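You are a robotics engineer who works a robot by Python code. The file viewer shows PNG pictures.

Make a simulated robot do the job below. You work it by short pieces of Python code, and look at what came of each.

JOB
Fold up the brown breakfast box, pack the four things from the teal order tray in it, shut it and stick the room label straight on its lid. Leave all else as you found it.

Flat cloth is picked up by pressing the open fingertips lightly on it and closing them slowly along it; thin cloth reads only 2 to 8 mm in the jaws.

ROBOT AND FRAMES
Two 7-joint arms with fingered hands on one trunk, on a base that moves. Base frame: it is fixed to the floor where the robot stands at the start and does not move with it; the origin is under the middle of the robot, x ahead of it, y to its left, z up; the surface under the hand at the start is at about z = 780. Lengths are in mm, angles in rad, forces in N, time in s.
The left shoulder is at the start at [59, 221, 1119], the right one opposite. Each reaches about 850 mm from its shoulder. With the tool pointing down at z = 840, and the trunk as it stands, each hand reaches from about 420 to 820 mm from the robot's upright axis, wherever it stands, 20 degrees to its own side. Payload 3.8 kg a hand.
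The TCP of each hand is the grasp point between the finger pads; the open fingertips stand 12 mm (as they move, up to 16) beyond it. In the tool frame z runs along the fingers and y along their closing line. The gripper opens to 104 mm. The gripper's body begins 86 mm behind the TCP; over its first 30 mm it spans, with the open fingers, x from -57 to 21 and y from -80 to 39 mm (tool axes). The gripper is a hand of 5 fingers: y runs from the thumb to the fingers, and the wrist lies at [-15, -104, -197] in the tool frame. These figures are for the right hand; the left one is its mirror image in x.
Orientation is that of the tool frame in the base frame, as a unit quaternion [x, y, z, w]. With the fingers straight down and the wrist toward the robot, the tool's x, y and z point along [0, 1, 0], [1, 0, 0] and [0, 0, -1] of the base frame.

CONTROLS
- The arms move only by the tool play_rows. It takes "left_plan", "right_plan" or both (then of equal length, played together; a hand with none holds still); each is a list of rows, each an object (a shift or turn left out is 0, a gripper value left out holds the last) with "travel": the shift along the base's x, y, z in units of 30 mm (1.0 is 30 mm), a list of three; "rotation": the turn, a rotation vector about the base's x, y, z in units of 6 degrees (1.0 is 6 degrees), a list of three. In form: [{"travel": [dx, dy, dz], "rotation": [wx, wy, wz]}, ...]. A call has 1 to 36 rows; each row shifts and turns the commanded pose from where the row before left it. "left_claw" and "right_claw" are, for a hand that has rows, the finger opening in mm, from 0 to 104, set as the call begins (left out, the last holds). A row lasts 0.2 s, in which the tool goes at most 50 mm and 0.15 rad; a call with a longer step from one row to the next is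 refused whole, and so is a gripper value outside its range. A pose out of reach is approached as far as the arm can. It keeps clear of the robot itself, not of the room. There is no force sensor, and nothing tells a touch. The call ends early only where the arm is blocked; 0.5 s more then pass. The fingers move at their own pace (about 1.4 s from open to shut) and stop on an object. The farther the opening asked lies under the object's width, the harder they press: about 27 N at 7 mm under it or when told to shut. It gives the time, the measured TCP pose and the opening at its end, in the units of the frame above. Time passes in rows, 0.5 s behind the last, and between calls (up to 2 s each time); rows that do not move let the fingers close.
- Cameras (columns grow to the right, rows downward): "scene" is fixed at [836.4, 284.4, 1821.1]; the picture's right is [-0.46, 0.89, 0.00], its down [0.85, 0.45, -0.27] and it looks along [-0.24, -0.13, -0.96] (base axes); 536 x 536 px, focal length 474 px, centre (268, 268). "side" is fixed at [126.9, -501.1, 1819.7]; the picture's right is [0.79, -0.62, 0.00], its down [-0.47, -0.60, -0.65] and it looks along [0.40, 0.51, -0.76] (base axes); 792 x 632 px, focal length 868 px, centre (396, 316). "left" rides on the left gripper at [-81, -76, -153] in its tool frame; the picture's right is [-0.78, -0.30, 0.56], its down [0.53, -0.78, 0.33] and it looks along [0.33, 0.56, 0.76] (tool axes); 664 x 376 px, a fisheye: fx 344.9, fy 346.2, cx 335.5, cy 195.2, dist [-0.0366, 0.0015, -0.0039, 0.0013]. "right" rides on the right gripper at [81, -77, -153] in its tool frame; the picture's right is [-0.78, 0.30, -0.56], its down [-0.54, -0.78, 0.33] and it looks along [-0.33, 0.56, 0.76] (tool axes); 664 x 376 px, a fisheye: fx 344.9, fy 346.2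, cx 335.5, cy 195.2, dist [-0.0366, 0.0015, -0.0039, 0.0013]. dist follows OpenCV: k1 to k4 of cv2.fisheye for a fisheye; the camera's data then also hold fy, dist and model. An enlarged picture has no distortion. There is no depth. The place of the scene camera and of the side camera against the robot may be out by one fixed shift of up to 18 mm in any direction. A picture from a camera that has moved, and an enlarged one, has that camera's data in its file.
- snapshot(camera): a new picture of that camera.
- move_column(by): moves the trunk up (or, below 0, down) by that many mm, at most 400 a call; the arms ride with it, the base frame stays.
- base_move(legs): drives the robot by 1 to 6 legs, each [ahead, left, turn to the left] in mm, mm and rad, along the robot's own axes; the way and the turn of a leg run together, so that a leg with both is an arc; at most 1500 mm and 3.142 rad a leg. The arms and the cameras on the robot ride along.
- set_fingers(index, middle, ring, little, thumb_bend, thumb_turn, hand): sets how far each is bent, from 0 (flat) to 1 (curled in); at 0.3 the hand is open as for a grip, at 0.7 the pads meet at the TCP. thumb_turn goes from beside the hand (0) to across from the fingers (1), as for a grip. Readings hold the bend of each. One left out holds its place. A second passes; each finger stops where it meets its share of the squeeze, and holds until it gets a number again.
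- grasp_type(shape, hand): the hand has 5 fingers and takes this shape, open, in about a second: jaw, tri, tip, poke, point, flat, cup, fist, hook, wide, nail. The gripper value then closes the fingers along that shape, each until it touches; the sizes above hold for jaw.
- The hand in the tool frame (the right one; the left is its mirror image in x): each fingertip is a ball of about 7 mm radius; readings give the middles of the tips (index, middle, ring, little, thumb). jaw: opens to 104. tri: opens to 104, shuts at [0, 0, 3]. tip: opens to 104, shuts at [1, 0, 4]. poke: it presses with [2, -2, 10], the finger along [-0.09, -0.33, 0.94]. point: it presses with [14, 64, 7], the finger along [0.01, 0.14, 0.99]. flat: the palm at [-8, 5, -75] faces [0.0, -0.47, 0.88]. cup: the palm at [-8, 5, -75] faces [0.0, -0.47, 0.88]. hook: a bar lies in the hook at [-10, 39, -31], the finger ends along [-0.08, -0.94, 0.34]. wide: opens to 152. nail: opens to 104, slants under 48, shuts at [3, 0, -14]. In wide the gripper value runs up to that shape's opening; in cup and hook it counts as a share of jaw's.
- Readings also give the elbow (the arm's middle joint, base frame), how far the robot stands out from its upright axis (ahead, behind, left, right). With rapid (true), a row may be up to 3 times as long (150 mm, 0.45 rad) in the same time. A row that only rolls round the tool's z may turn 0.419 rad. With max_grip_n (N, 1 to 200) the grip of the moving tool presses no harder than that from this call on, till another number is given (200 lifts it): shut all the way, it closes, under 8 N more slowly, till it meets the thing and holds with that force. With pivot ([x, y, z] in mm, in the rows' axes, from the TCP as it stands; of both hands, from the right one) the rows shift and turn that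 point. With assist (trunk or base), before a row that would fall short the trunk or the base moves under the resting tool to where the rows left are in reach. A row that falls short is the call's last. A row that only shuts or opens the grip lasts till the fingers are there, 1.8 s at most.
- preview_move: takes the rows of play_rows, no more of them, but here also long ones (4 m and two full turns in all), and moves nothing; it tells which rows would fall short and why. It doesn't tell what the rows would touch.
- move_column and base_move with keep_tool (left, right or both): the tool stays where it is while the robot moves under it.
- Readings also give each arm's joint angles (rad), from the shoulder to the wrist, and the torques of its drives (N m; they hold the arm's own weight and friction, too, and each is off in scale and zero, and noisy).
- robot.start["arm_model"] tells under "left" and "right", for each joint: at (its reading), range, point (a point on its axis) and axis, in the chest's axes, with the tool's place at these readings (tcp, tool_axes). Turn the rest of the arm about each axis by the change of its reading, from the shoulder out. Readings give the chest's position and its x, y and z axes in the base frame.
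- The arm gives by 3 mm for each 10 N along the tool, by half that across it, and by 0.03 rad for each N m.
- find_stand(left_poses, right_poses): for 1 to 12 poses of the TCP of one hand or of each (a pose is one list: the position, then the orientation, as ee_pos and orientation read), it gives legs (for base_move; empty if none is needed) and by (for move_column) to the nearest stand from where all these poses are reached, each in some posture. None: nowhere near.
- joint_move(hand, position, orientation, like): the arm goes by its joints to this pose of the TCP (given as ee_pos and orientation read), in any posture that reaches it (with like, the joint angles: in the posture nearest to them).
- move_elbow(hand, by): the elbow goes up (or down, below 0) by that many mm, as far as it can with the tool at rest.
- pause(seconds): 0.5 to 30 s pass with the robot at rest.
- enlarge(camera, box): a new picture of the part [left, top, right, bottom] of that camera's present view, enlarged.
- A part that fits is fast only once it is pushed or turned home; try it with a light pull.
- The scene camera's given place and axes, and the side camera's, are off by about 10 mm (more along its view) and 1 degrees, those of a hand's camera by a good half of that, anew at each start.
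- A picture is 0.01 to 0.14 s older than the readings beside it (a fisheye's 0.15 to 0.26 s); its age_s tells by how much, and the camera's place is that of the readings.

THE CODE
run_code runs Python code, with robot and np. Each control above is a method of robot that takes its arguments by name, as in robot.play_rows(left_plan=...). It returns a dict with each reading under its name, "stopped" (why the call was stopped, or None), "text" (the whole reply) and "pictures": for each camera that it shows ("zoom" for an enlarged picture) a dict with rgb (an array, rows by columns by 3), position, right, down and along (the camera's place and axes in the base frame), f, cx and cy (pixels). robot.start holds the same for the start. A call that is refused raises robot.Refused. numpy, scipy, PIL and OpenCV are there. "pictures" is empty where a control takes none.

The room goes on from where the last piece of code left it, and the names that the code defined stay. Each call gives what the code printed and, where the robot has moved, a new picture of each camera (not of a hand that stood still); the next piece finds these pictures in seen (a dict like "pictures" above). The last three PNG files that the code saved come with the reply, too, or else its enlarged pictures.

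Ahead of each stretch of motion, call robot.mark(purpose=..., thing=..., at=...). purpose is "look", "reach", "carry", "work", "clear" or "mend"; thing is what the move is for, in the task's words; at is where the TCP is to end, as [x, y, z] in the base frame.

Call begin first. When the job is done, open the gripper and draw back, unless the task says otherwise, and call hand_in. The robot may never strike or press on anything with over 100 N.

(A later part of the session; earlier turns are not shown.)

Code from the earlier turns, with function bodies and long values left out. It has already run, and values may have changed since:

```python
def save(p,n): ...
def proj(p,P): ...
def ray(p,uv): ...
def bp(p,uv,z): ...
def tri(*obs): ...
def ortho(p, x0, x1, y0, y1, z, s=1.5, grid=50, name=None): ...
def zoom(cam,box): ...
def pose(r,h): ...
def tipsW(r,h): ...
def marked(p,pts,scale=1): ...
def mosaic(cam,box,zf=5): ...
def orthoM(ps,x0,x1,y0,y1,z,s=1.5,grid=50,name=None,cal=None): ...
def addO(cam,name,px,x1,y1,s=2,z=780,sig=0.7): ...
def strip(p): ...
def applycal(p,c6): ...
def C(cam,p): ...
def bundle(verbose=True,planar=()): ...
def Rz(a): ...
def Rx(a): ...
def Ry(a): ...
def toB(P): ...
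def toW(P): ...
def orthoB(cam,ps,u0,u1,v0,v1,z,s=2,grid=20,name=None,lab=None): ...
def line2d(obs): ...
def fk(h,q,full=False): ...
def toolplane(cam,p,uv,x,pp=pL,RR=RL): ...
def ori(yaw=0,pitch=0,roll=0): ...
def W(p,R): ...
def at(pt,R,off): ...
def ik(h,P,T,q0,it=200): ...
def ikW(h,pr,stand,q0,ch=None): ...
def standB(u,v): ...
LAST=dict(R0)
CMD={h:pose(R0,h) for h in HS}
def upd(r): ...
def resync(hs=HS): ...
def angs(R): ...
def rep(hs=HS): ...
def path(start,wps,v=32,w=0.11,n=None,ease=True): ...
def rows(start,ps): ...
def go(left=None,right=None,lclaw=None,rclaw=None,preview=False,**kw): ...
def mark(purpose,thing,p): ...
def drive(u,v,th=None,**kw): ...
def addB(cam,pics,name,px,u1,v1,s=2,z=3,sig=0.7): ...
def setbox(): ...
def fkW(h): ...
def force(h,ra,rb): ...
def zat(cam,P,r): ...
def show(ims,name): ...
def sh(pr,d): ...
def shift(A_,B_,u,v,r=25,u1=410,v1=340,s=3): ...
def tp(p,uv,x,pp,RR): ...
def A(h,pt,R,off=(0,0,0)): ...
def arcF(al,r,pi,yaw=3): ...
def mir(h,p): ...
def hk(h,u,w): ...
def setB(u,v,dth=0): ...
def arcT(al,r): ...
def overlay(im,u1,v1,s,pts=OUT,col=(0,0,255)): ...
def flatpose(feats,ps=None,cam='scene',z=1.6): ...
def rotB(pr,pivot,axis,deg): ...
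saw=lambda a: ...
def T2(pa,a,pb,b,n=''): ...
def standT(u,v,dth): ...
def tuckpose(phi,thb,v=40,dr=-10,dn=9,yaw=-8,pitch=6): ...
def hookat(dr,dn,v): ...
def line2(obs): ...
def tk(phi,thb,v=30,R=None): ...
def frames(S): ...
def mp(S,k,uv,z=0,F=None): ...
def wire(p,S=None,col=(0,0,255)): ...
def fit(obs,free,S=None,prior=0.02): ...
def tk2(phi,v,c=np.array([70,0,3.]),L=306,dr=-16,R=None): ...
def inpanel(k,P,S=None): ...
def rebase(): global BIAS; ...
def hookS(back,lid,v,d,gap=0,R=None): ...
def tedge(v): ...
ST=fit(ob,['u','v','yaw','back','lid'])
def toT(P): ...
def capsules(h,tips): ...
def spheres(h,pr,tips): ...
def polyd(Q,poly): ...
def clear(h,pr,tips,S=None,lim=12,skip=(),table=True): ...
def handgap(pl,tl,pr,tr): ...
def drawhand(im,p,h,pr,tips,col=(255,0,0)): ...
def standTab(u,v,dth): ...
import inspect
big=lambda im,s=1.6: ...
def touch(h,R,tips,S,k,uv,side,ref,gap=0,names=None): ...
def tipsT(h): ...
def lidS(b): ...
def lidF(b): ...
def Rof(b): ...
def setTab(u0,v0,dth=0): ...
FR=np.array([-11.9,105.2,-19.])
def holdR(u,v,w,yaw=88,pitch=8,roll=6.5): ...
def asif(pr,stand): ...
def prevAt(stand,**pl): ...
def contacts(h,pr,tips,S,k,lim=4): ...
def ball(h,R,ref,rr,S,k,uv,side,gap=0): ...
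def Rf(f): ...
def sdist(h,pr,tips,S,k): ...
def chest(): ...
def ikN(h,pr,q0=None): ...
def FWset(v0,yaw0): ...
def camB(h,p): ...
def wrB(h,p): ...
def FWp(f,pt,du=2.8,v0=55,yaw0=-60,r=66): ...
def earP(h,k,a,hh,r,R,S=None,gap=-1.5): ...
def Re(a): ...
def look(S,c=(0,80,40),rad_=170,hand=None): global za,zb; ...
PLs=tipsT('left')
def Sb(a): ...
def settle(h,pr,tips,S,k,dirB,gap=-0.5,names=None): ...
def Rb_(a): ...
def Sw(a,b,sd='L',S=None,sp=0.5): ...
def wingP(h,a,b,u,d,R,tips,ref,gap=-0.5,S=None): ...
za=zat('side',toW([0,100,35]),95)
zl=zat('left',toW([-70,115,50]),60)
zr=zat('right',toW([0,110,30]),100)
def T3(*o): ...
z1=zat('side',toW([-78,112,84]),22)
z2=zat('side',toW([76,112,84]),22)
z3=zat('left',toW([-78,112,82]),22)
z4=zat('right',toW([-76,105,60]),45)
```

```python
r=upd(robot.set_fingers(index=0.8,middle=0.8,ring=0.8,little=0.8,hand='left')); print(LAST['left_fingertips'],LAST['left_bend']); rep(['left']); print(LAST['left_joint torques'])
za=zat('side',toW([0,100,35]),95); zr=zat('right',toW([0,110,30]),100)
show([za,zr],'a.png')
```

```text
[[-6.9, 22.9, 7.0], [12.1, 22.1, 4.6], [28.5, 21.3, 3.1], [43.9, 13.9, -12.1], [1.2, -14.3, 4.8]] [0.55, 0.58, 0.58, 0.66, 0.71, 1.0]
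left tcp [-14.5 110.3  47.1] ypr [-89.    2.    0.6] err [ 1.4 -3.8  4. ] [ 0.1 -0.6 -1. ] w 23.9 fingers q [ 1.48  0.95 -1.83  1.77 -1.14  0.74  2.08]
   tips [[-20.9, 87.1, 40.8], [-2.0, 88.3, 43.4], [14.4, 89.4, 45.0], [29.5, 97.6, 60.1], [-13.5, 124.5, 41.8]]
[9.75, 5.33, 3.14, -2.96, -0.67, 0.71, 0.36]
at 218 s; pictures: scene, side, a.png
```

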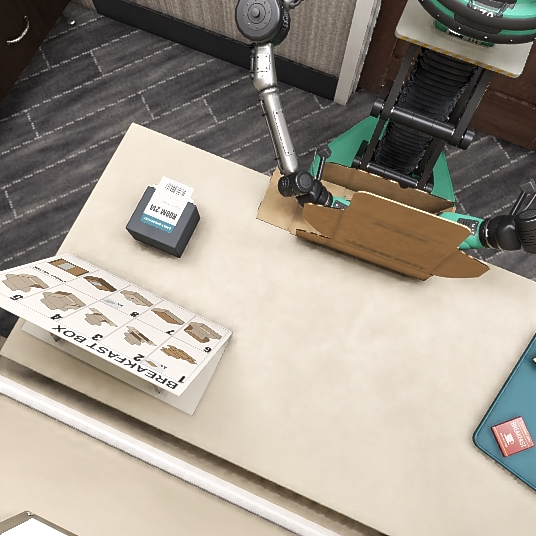

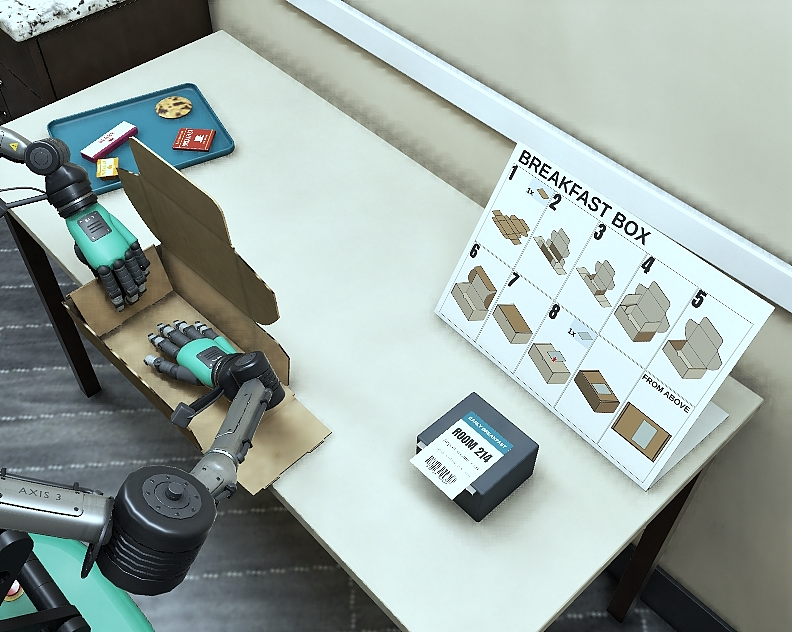

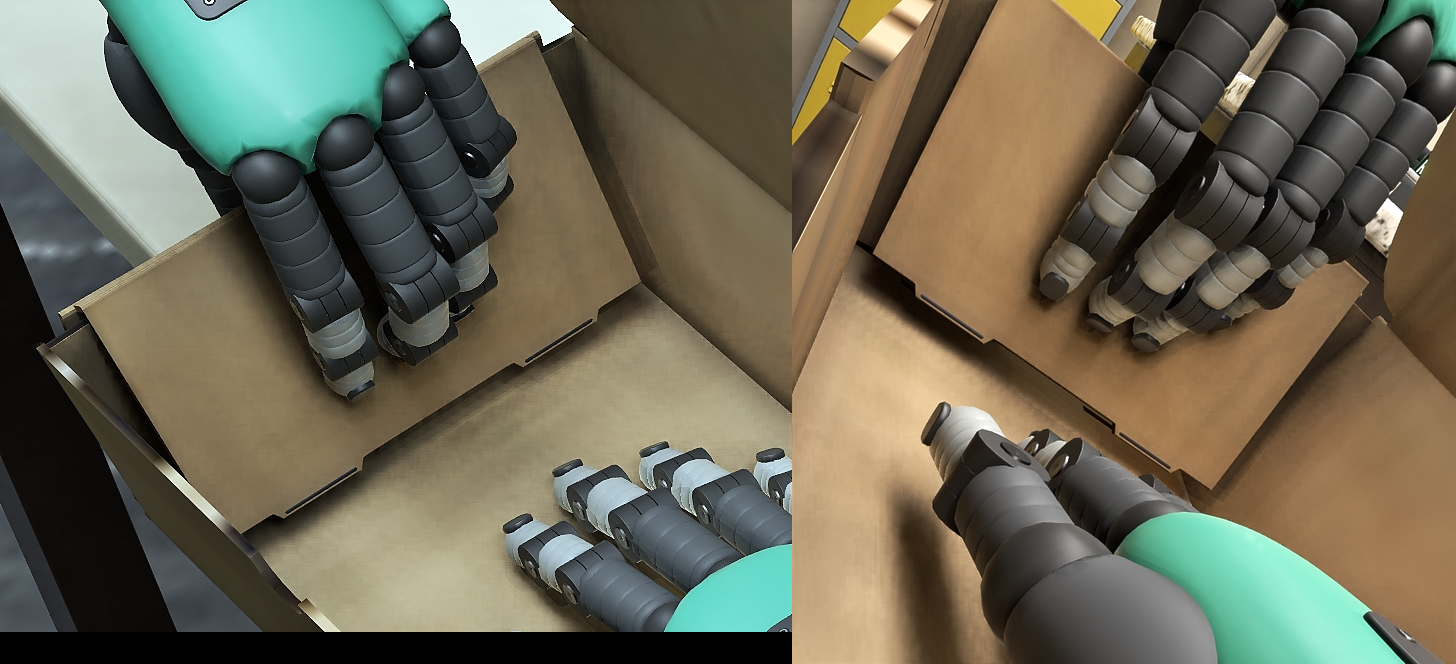

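```python
T1=tipsT('left'); S1=dict(ST,v=-3,sideL=89,stripL=72,inL=88,back=85)
pm=pose(LAST,'left')
for dz in (0,-10,-18,-24): print(dz,clear('left',sh(pm,[0,0,dz]),T1,S1,lim=9),handgap(sh(pm,[0,0,dz]),T1,pose(LAST,'right'),tipsT('right')))
```

```text
0 {'inL:l3': -6, 'inL:r3': -3, 'inL:m3': -3, 'inL:i3': -3, 'sideL:t3': 0, 'inL:i2': 4, 'efL:t3': 5, 'inL:l2': 5, 'sideL:t2': 8, 'inL:r2': 8, 'sideL:t1': 9, 'stripL:t1': 9} (49, 'm2', 'm3')
-10 {'inL:l3': -7, 'inL:r3': -7, 'inL:m3': -7, 'inL:i3': -6, 'sideL:t3': 0, 'inL:i2': 0, 'inL:l2': 1, 'inL:r2': 4, 'efL:t3': 5, 'sideL:t2': 8, 'sideL:t1': 8, 'stripL:t1': 8, 'inL:m2': 8} (43, 'm2', 'm3')
-18 {'inL:l3': -8, 'inL:r3': -7, 'inL:m3': -7, 'inL:i3': -7, 'inL:i2': -3, 'inL:l2': -2, 'sideL:t3': 0, 'inL:r2': 1, 'efL:t3': 5, 'inL:m2': 5, 'sideL:t1': 7, 'stripL:t1': 7, 'inL:i1': 7, 'sideL:t2': 8, 'inL:l1': 8} (38, 'm2', 'm3')
-24 {'inL:m3': -8, 'inL:r3': -7, 'inL:i3': -7, 'inL:l3': -6, 'inL:i2': -5, 'inL:l2': -4, 'inL:r2': -1, 'sideL:t3': 0, 'inL:m2': 3, 'efL:t3': 5, 'inL:i1': 5, 'sideL:t1': 6, 'stripL:t1': 6, 'inL:l1': 6, 'bot:i3': 8, 'sideL:t2': 8, 'stripL:l1': 8} (35, 'm2', 'm3')
at 218 s; pictures: none, as the robot has not moved
```

```python
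r=go(left=path(CMD['left'],[sh(CMD['left'],[0,-1,-18])],n=5)); print(LAST['left_fingertips'],LAST['left_bend']); rep(['left'])
r=upd(robot.set_fingers(index=0.8,middle=0.8,ring=0.8,little=0.8,hand='left')); print(LAST['left_fingertips'],LAST['left_bend']); rep(['left'])
za=zat('side',toW([0,100,35]),95); zr=zat('right',toW([0,110,30]),100)
show([za,zr],'a.png')
```

```text
[[-7.5, 21.7, 6.5], [10.5, 20.6, 4.0], [28.0, 18.4, 2.3], [42.0, 11.7, -12.4], [-1.2, -15.2, 5.9]] [0.56, 0.6, 0.6, 0.68, 0.7, 1.0]
left tcp [-13.4 107.6  41.9] ypr [-89.4   2.6   1.7] err [ 2.5 -5.5 16.8] [-0.4 -1.8 -1.5] w 23.6 fingers q [ 1.46  0.94 -1.82  1.76 -1.14  0.71  2.05]
   tips [[-20.5, 85.6, 36.2], [-2.6, 87.0, 39.2], [14.8, 89.4, 41.3], [28.3, 96.9, 56.1], [-14.6, 122.5, 35.3]]
[[-5.9, 18.3, 6.3], [11.2, 16.7, 4.7], [28.0, 14.5, 0.8], [43.3, 8.0, -14.3], [1.9, -19.5, 4.8]] [0.6, 0.62, 0.64, 0.71, 0.69, 1.0]
left tcp [-15.2 104.6  40.4] ypr [-89.2   2.7   1.6] err [ 0.7 -8.6 15.3] [-0.5 -1.7 -1.2] w 23.8 fingers q [ 1.46  0.94 -1.82  1.76 -1.14  0.7   2.06]
   tips [[-20.6, 85.9, 34.8], [-3.6, 87.8, 36.8], [13.0, 90.4, 41.1], [27.8, 97.8, 56.3], [-13.4, 123.8, 34.7]]
at 220 s; pictures: scene, left, side, a.png
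```

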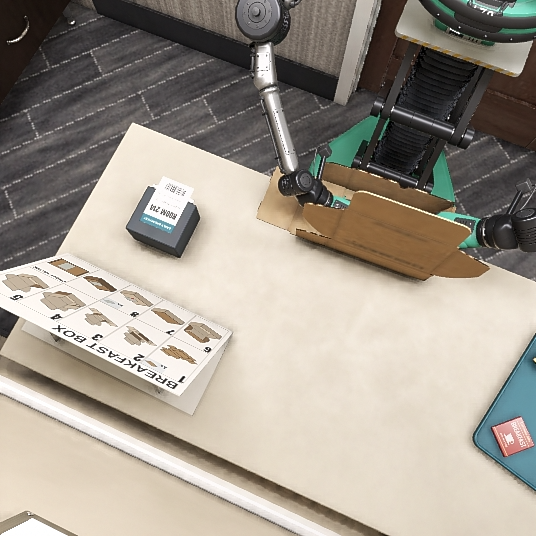

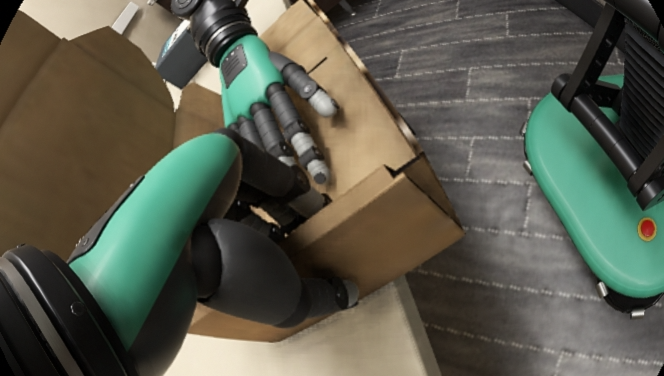

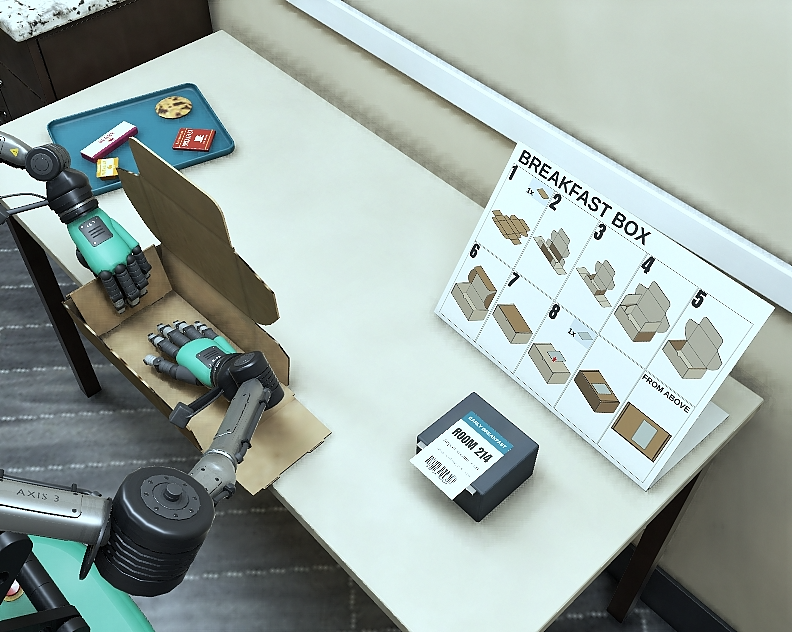

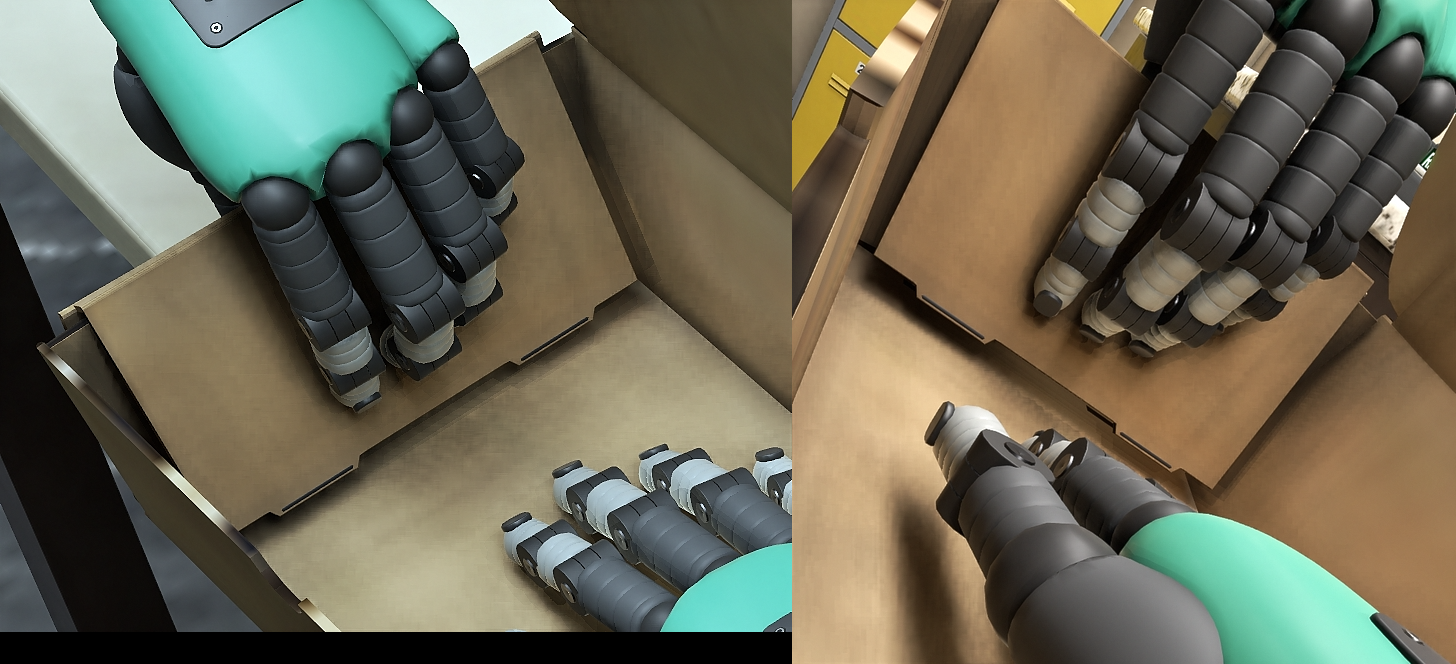

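```python
z1=zat('right',toW([-45,85,8]),40); z2=zat('right',toW([45,85,8]),40)
z3=zat('side',toW([-45,85,8]),40); z4=zat('side',toW([55,88,12]),40)
z5=zat('left',toW([-78,112,80]),22); z6=zat('side',toW([72,110,70]),35)
enh=lambda p,g=0.6: (255*(np.asarray(p['rgb'])/255.)**g).astype(np.uint8)
show([enh(z1),enh(z2)],'a.png'); show([enh(z3),enh(z4)],'b.png'); show([enh(z5),enh(z6)],'c.png')
```

```text
at 220 s; pictures: a.png, b.png, c.png
```

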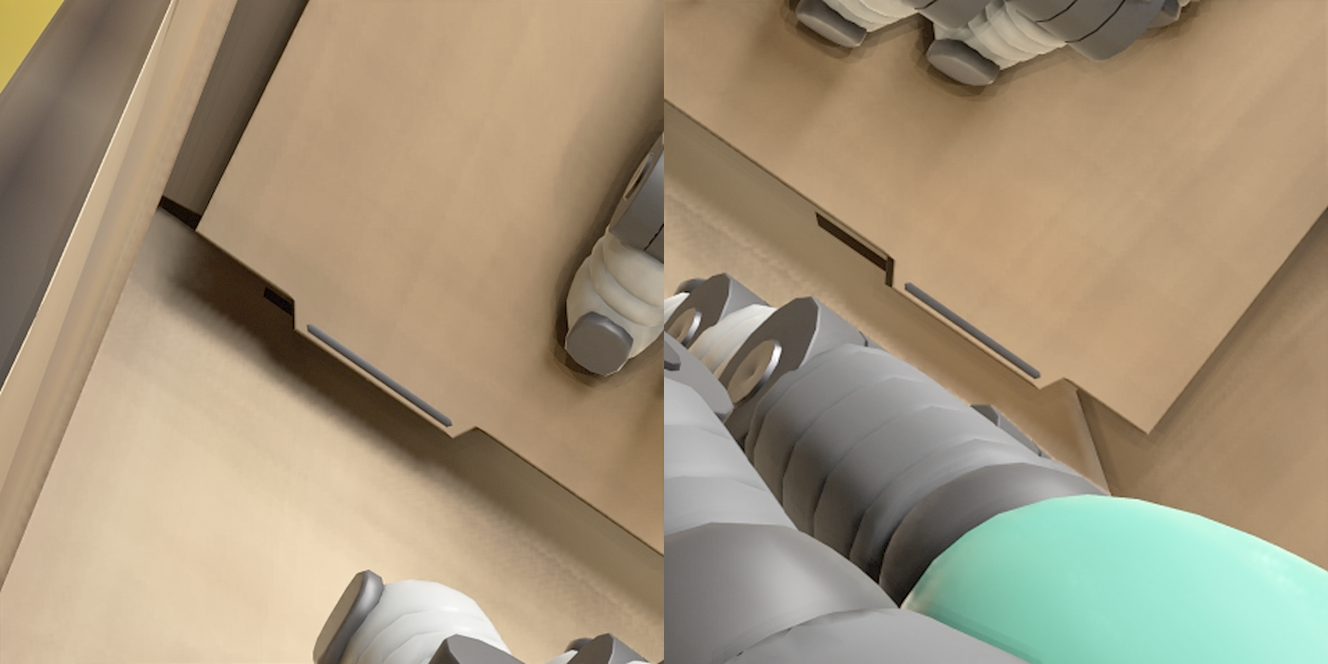

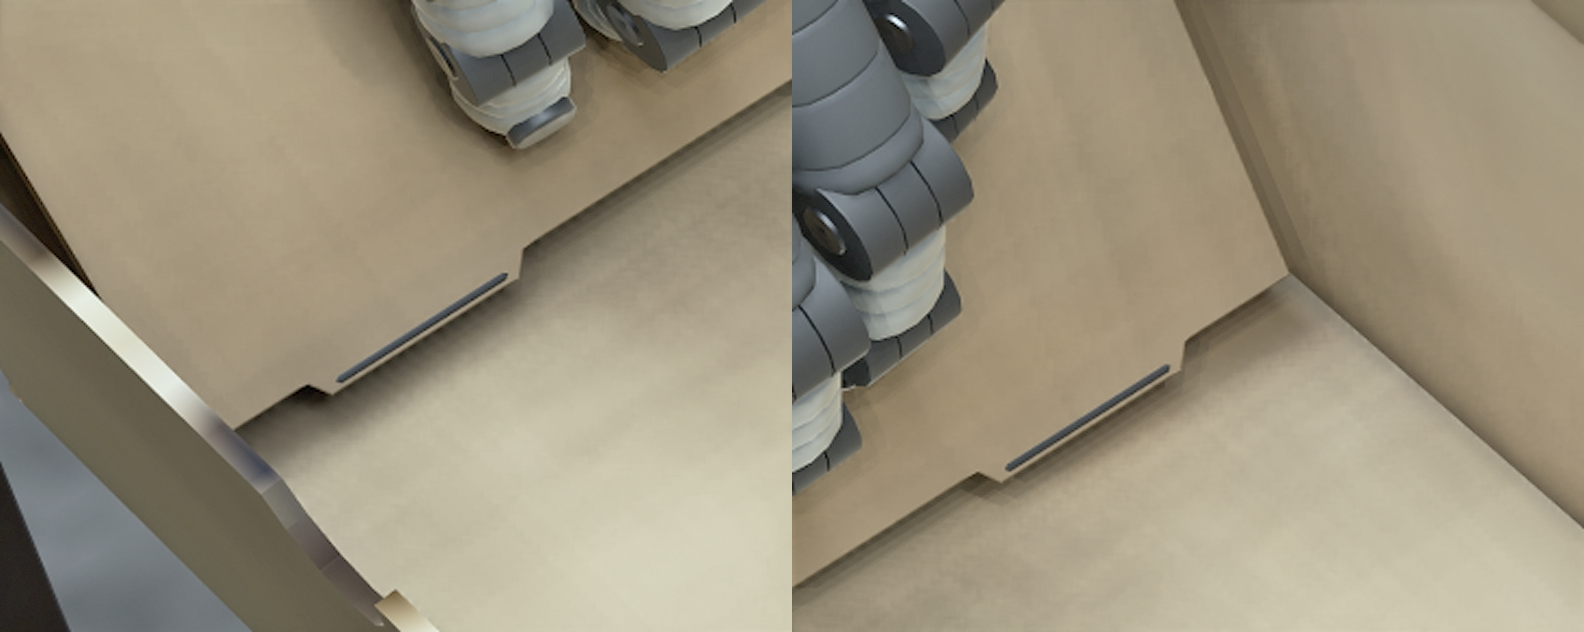

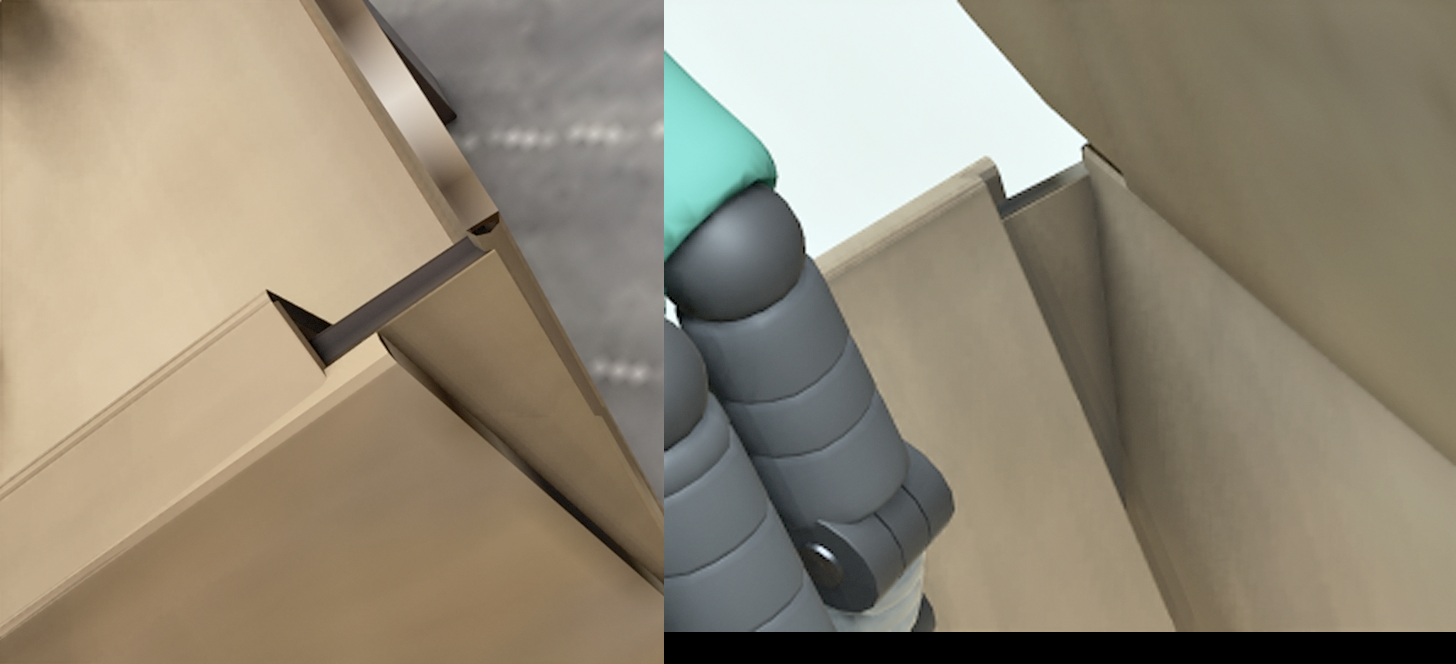

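```python
print('tabs',T3((z1,(296,330)),(z3,(332,394))),T3((z1,(455,437)),(z3,(520,277))),T3((z2,(892-664,286)),(z4,(1003-792,482))),T3((z2,(1042-664,388)),(z4,(1183-792,371))))
print('corners',T3((z1,(197,231)),(z3,(232,430))),T3((z2,(1148-664,432)),(z4,(1290-792,273))))
z7=zat('side',toW([-82,112,84]),16); z8=zat('scene',toW([-82,112,84]),40); z9=zat('left',toW([-82,112,84]),16)
show([enh(z7),enh(z9)],'a.png'); show([big(enh(z8),1.5)],'b.png')
zb=zat('scene',toW([0,0,40]),330); za=zat('side',toW([0,0,60]),280)
show([za,big(zb['rgb'],1.5)],'c.png')
```

```text
tabs (array([-54.5,  80.7,   9.4]), 2.5) (array([-28.8,  79.9,  10.6]), 2.4) (array([25.5, 80.6, 11.6]), 1.8) (array([50.9, 80.3, 12.3]), 1.8)
corners (array([-69.6,  79.7,  13.4]), 0.1) (array([68.2, 82.8, 14.9]), 1.6)
at 220 s; pictures: a.png, b.png, c.png
```

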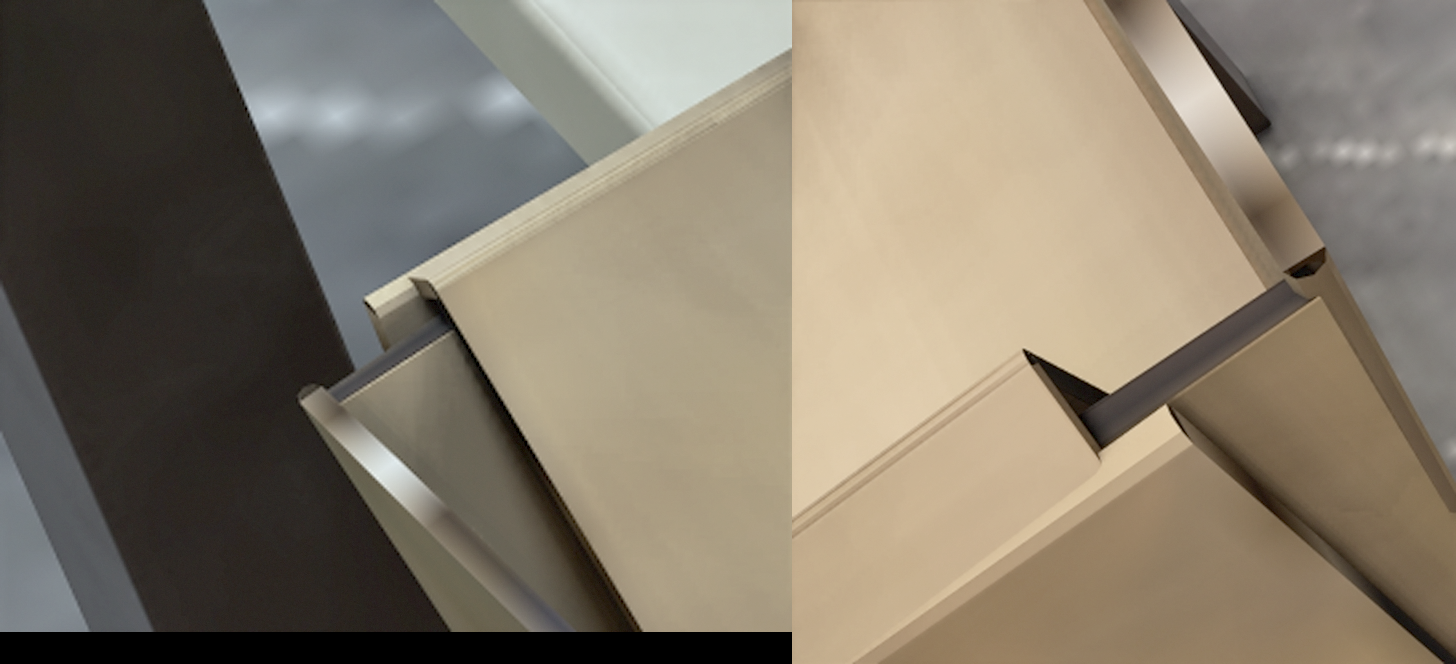

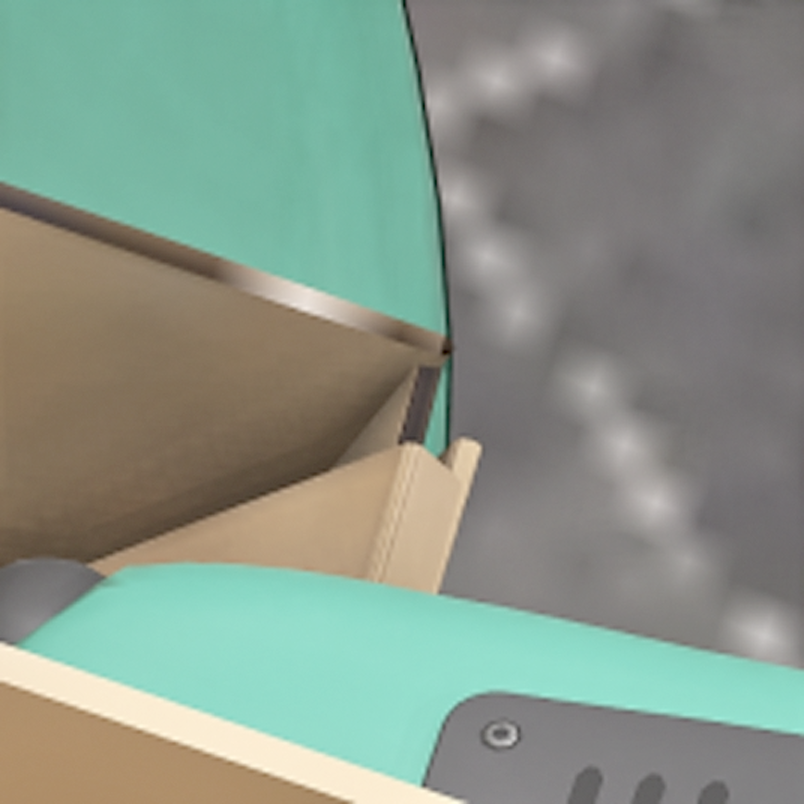

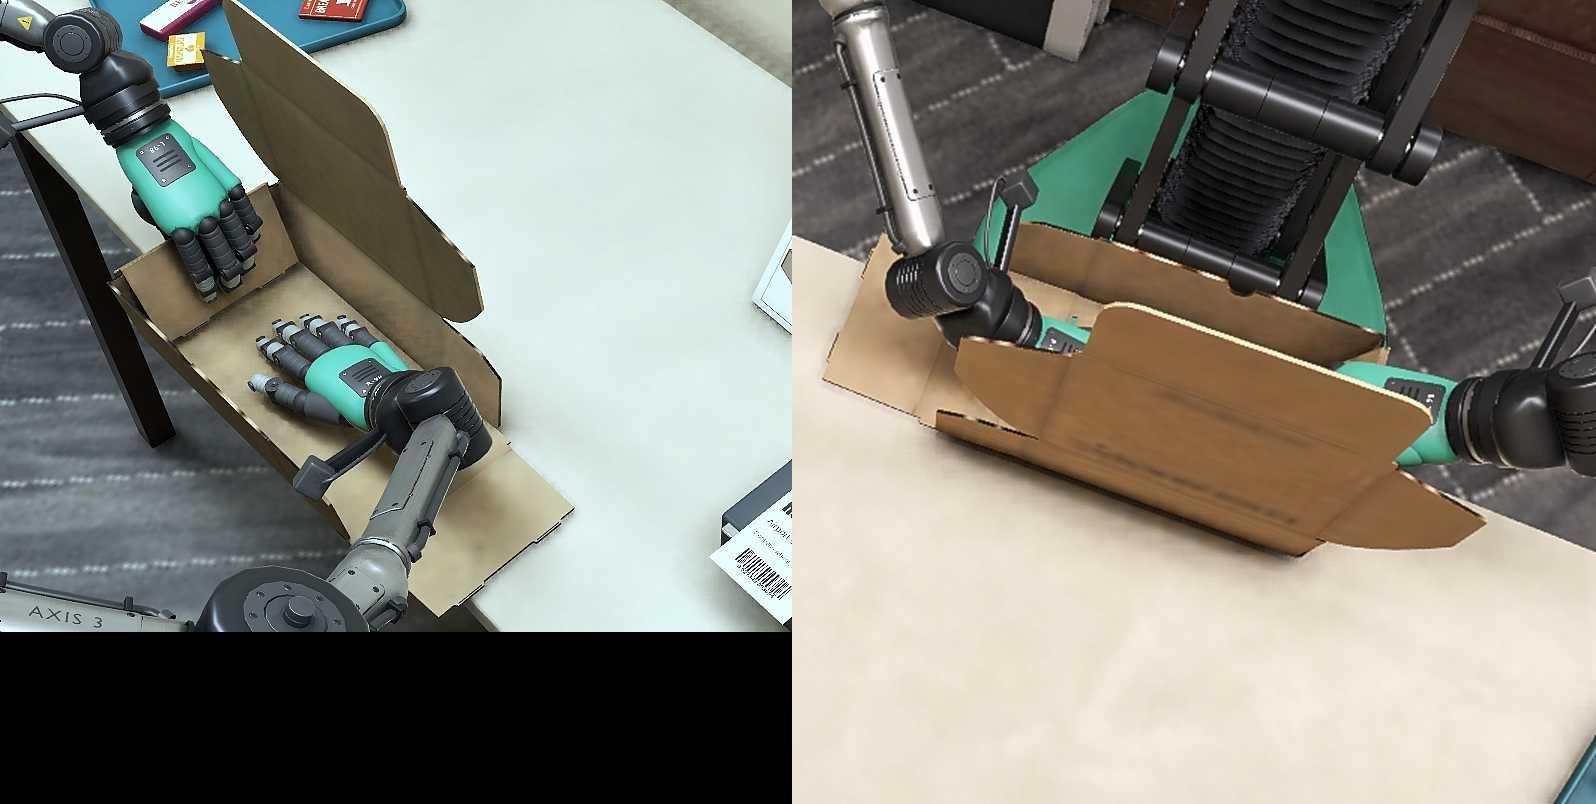

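```python
s=1.5
obs=[(za,(574,510),'inR',(71,-290.7)),(za,(440,617),'inR',(-71,-290.7)),(za,(203,52),'dustL',(278,182)),(za,(476,265),'dustR',(278,-182)),(za,(501,380),'ebR',(142,-188)),(za,(108,282),'front',(-159.8,116)),(za,(278,183),'back',(161,116)),(za,(406,188),'lid',(311,-108)),
(zb,((822-792)/s,379/s),'inR',(71,-290.7)),(zb,((1487-792)/s,522/s),'dustL',(278,182)),(zb,((960-792)/s,338/s),'dustR',(278,-182)),(zb,((936-792)/s,411/s),'ebR',(142,-188)),(zb,((1384-792)/s,334/s),'front',(-159.8,116)),(zb,((1325-792)/s,541/s),'back',(161,116)),(zb,((1304-792)/s,556/s),'bot',(77.5,118))]
S1=fit(obs,['u','v','yaw','back','lid','front'],dict(ST,v=-3,back=85))
z10=zat('scene',toW([80,112,60]),45); z11=zat('side',toW([78,112,84]),16)
show([big(enh(z10),1.2),enh(z11)],'a.png')
for nm,a,b in (('wall top',(368,298),(378,407)),('strip wall side',(411,279),(308,458)),('strip flap side',(428,279),(233,350)),('ear top inner',(345,398),(497,280)),('ear top outer',(332,388),(526,298))):
    print(nm,T3((z7,a),(z9,b)))
```

```text
{'u': -1.3, 'v': -0.9, 'yaw': 2.7, 'back': 81.4, 'lid': 12.0, 'front': 84.4} err [1.5 1.3 3.4 1.6 0.5 0.5 3.2 0.7 1.3 0.5 1.  1.  0.7 0.3 6.2]
wall top (array([-83. , 117.4,  84.3]), 0.1)
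strip wall side (array([-78.6, 117.3,  83.9]), 0.0)
strip flap side (array([-78.6, 112. ,  88.1]), 0.0)
ear top inner (array([-90.1, 111.7,  80.2]), 0.6)
ear top outer (array([-90.7, 113.6,  80.2]), 0.8)
at 220 s; pictures: a.png
```

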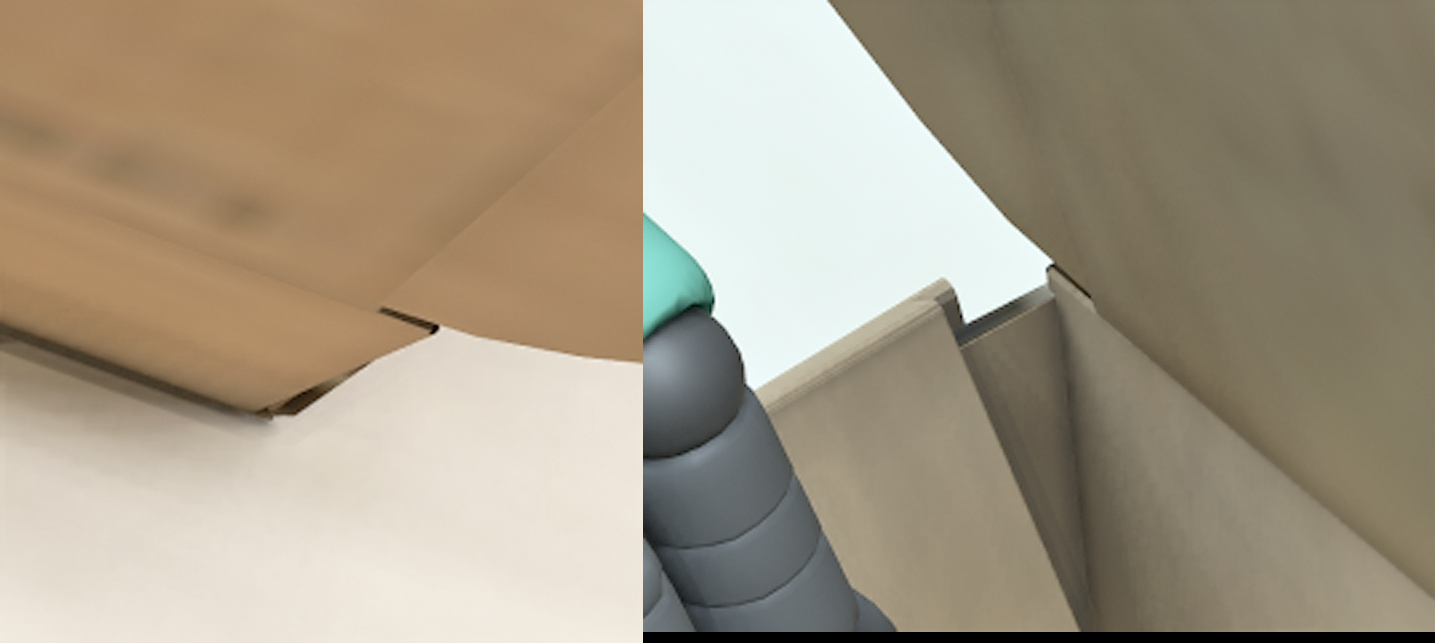

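```python
ST.update(S1); ST.update(sideL=88.5,stripL=53,inL=105); rebase()
mark('mend','left inner flap of the breakfast box',pose(LAST,'left')[0])
r=go(left=path(CMD['left'],[sh(CMD['left'],[0,-7,15])],n=3))
r=upd(robot.set_fingers(index=0.52,middle=0.52,ring=0.52,little=0.55,thumb_bend=0.63,hand='left')); print(LAST['left_fingertips'],LAST['left_bend']); rep()
ST.update(stripL=53,inL=97)
look(ST,c=(0,100,50),rad_=120)
PRs=PLs*[-1,1,1]; IR=PRs[0].copy()
```

```text
[[-8.3, 21.9, 5.3], [11.3, 28.6, 5.4], [29.0, 30.0, 0.7], [41.0, 30.5, -13.2], [1.6, -31.1, 5.0]] [0.56, 0.52, 0.53, 0.55, 0.59, 1.0]
left tcp [-10.1 107.9  38.4] ypr [-90.6   1.8   0.1] err [-0.7  0.3 -1.7] [ 0.2 -0.1  0. ] w 38.4 fingers q [ 1.47  0.93 -1.84  1.76 -1.16  0.71  2.11]
   tips [[-18.6, 85.9, 33.8], [0.9, 79.0, 33.9], [18.6, 77.5, 38.7], [30.6, 77.4, 52.7], [-8.1, 138.8, 32.4]]
right tcp [ -7.2 -57.5 -40. ] ypr [85.6 17.2  5.3] err [ 3.   5.9 10.8] [ 3.2 -1.1 -0.2] w 0.0 flat q [ 1.02  0.7  -1.49  1.36  2.24 -0.78 -1.46]
   tips [[-7.0, 27.4, 12.5], [14.8, 36.6, 7.9], [36.9, 25.1, 8.3], [58.0, -0.7, 11.0], [-38.3, -15.6, 24.9]]
at 223 s; pictures: scene, left, side, a.png, b.png
```

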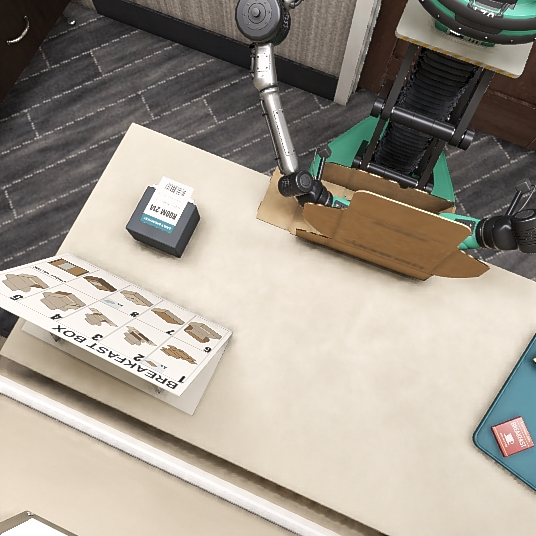

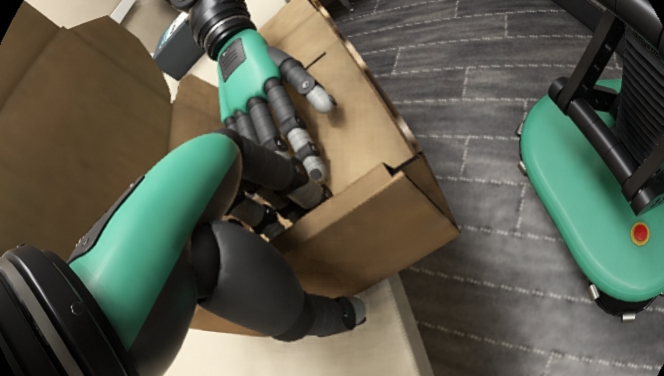

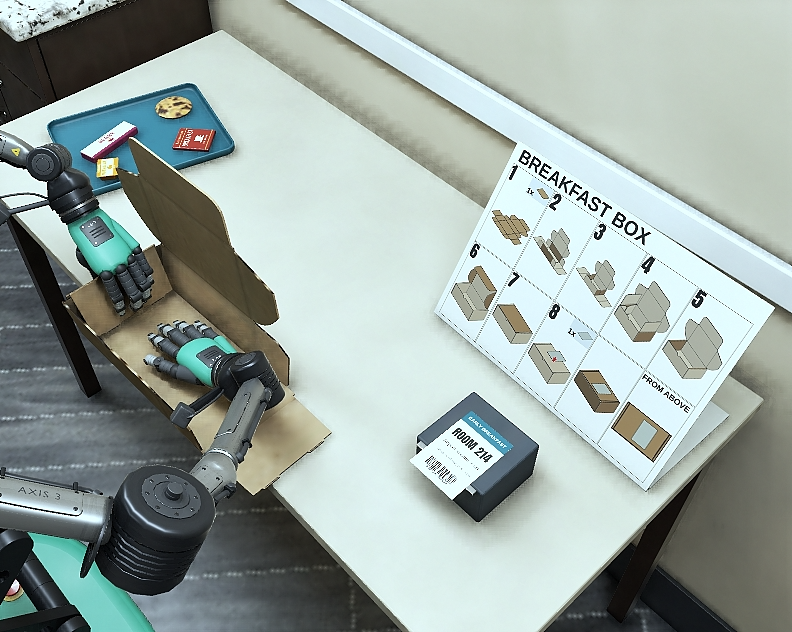

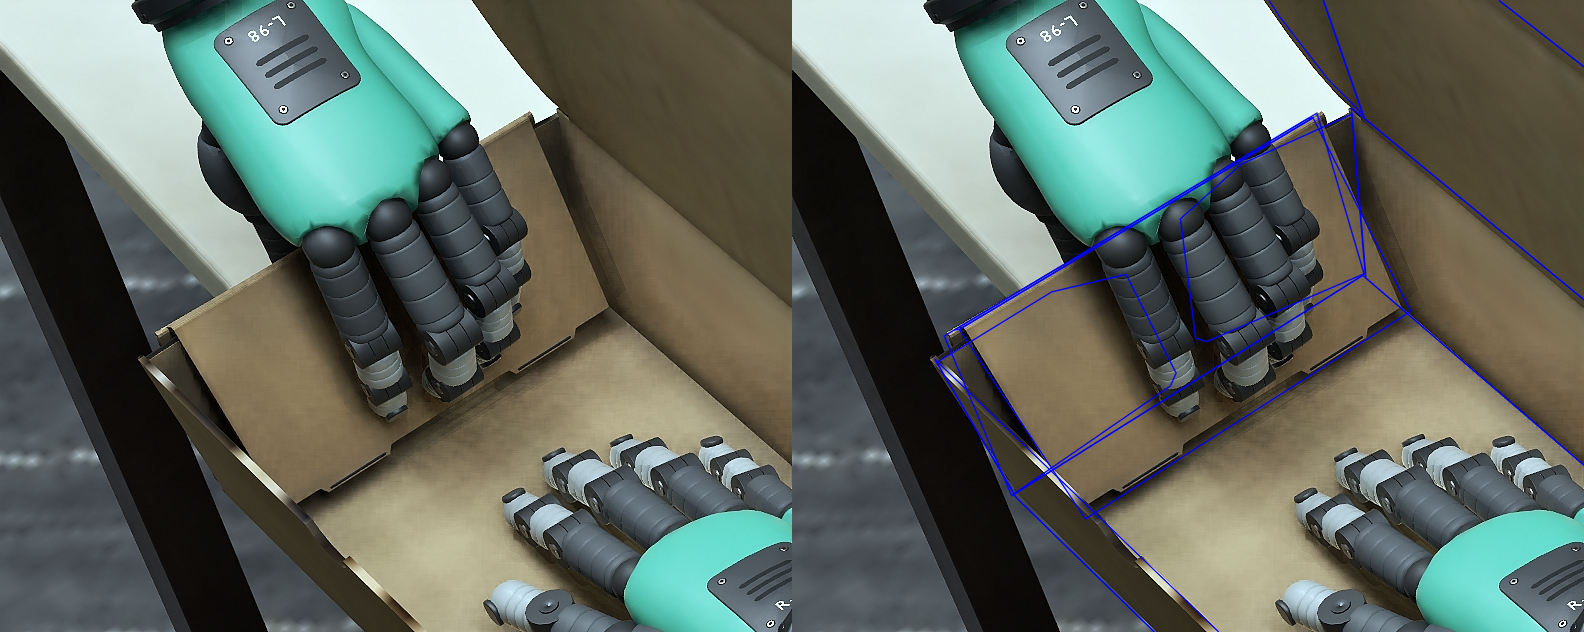

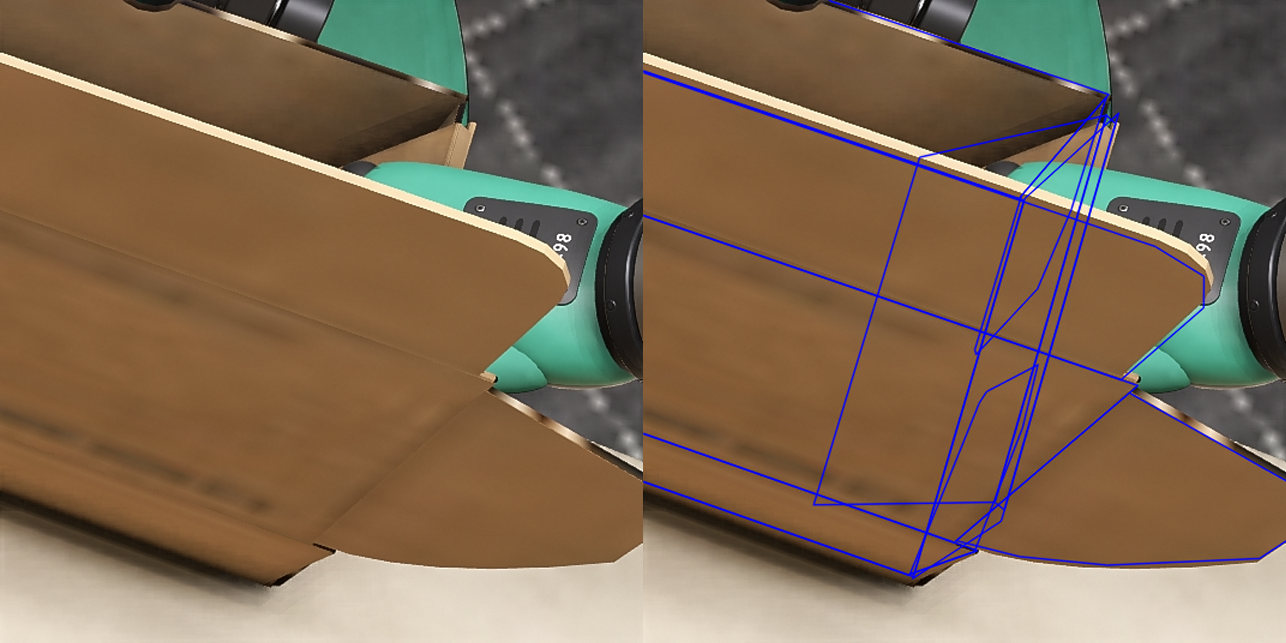

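```python
TR=tipsT('right')
w0=sh(CMD['right'],[2,3,45]); w1=A('right',[0,-40,105],ori(82,16,4),FR); w2=A('right',[25,-190,175],ori(74,24,2),FR)
PR=path(CMD['right'],[w0,w1,w2],v=34)
print([clear('right',p,TR,lim=10,skip=('bot',),table=False) for p in PR])
Rq=ori(72,26,8)
S_=dict(ST); q0=settle('right',ball('right',Rq,IR,7.3,ST,'dustR',(256,-163),-1,gap=20),PRs,ST,'dustR',[1,0,0],gap=0); print(toB(q0[0]+q0[1]@IR),contacts('right',q0,PRs,ST,'dustR'),ikN('right',q0),wrB('right',q0))
PL=path(CMD['left'],[sh(CMD['left'],[0,-9,-1])],n=3)
mark('mend','back wall of the breakfast box',q0[0]); r=go(left=PL,right=PR)
r=upd(robot.grasp_type(shape='point',hand='right')); rep()
look(ST,c=(0,0,90),rad_=260)
```

```text
[{'efR:cam': 5}, {}, {}, {}, {}, {}, {}, {}, {}, {}, {}, {}]
[  94.15 -163.    179.87] {'i2': (0.0, 279, -179), 'i3': (1.8, 257, -162)} (array([ 0.94,  0.89, -0.81,  1.27,  2.18, -1.22, -1.22]), np.float64(0.0), np.float64(0.0), array([-267., -427.,  290.])) [  61. -401.  279.]
left tcp [-10.5  99.   37.9] ypr [-90.6   1.8   0. ] err [-1.2  0.3 -1.2] [0.2 0.  0. ] w 42.9 fingers q [ 1.46  0.91 -1.84  1.75 -1.17  0.7   2.13]
   tips [[-18.6, 71.5, 33.5], [0.3, 70.7, 32.7], [18.2, 68.6, 38.2], [30.2, 68.4, 52.1], [-7.2, 127.9, 32.8]]
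right tcp [ -11.6 -272.7  114. ] ypr [73.8 24.2  1.9] err [ 1.3 -1.6 -1.3] [ 0.2 -0.1 -0.2] w 0.0 point q [ 1.02  1.33 -1.27  1.6   2.58 -1.   -1.61]
   tips [[-8.4, -213.5, 142.0], [-8.1, -303.4, 159.8], [4.3, -312.6, 164.0], [16.1, -316.3, 163.0], [-22.1, -249.2, 153.2]]
at 228 s; pictures: scene, right, left, side, a.png, b.png
```

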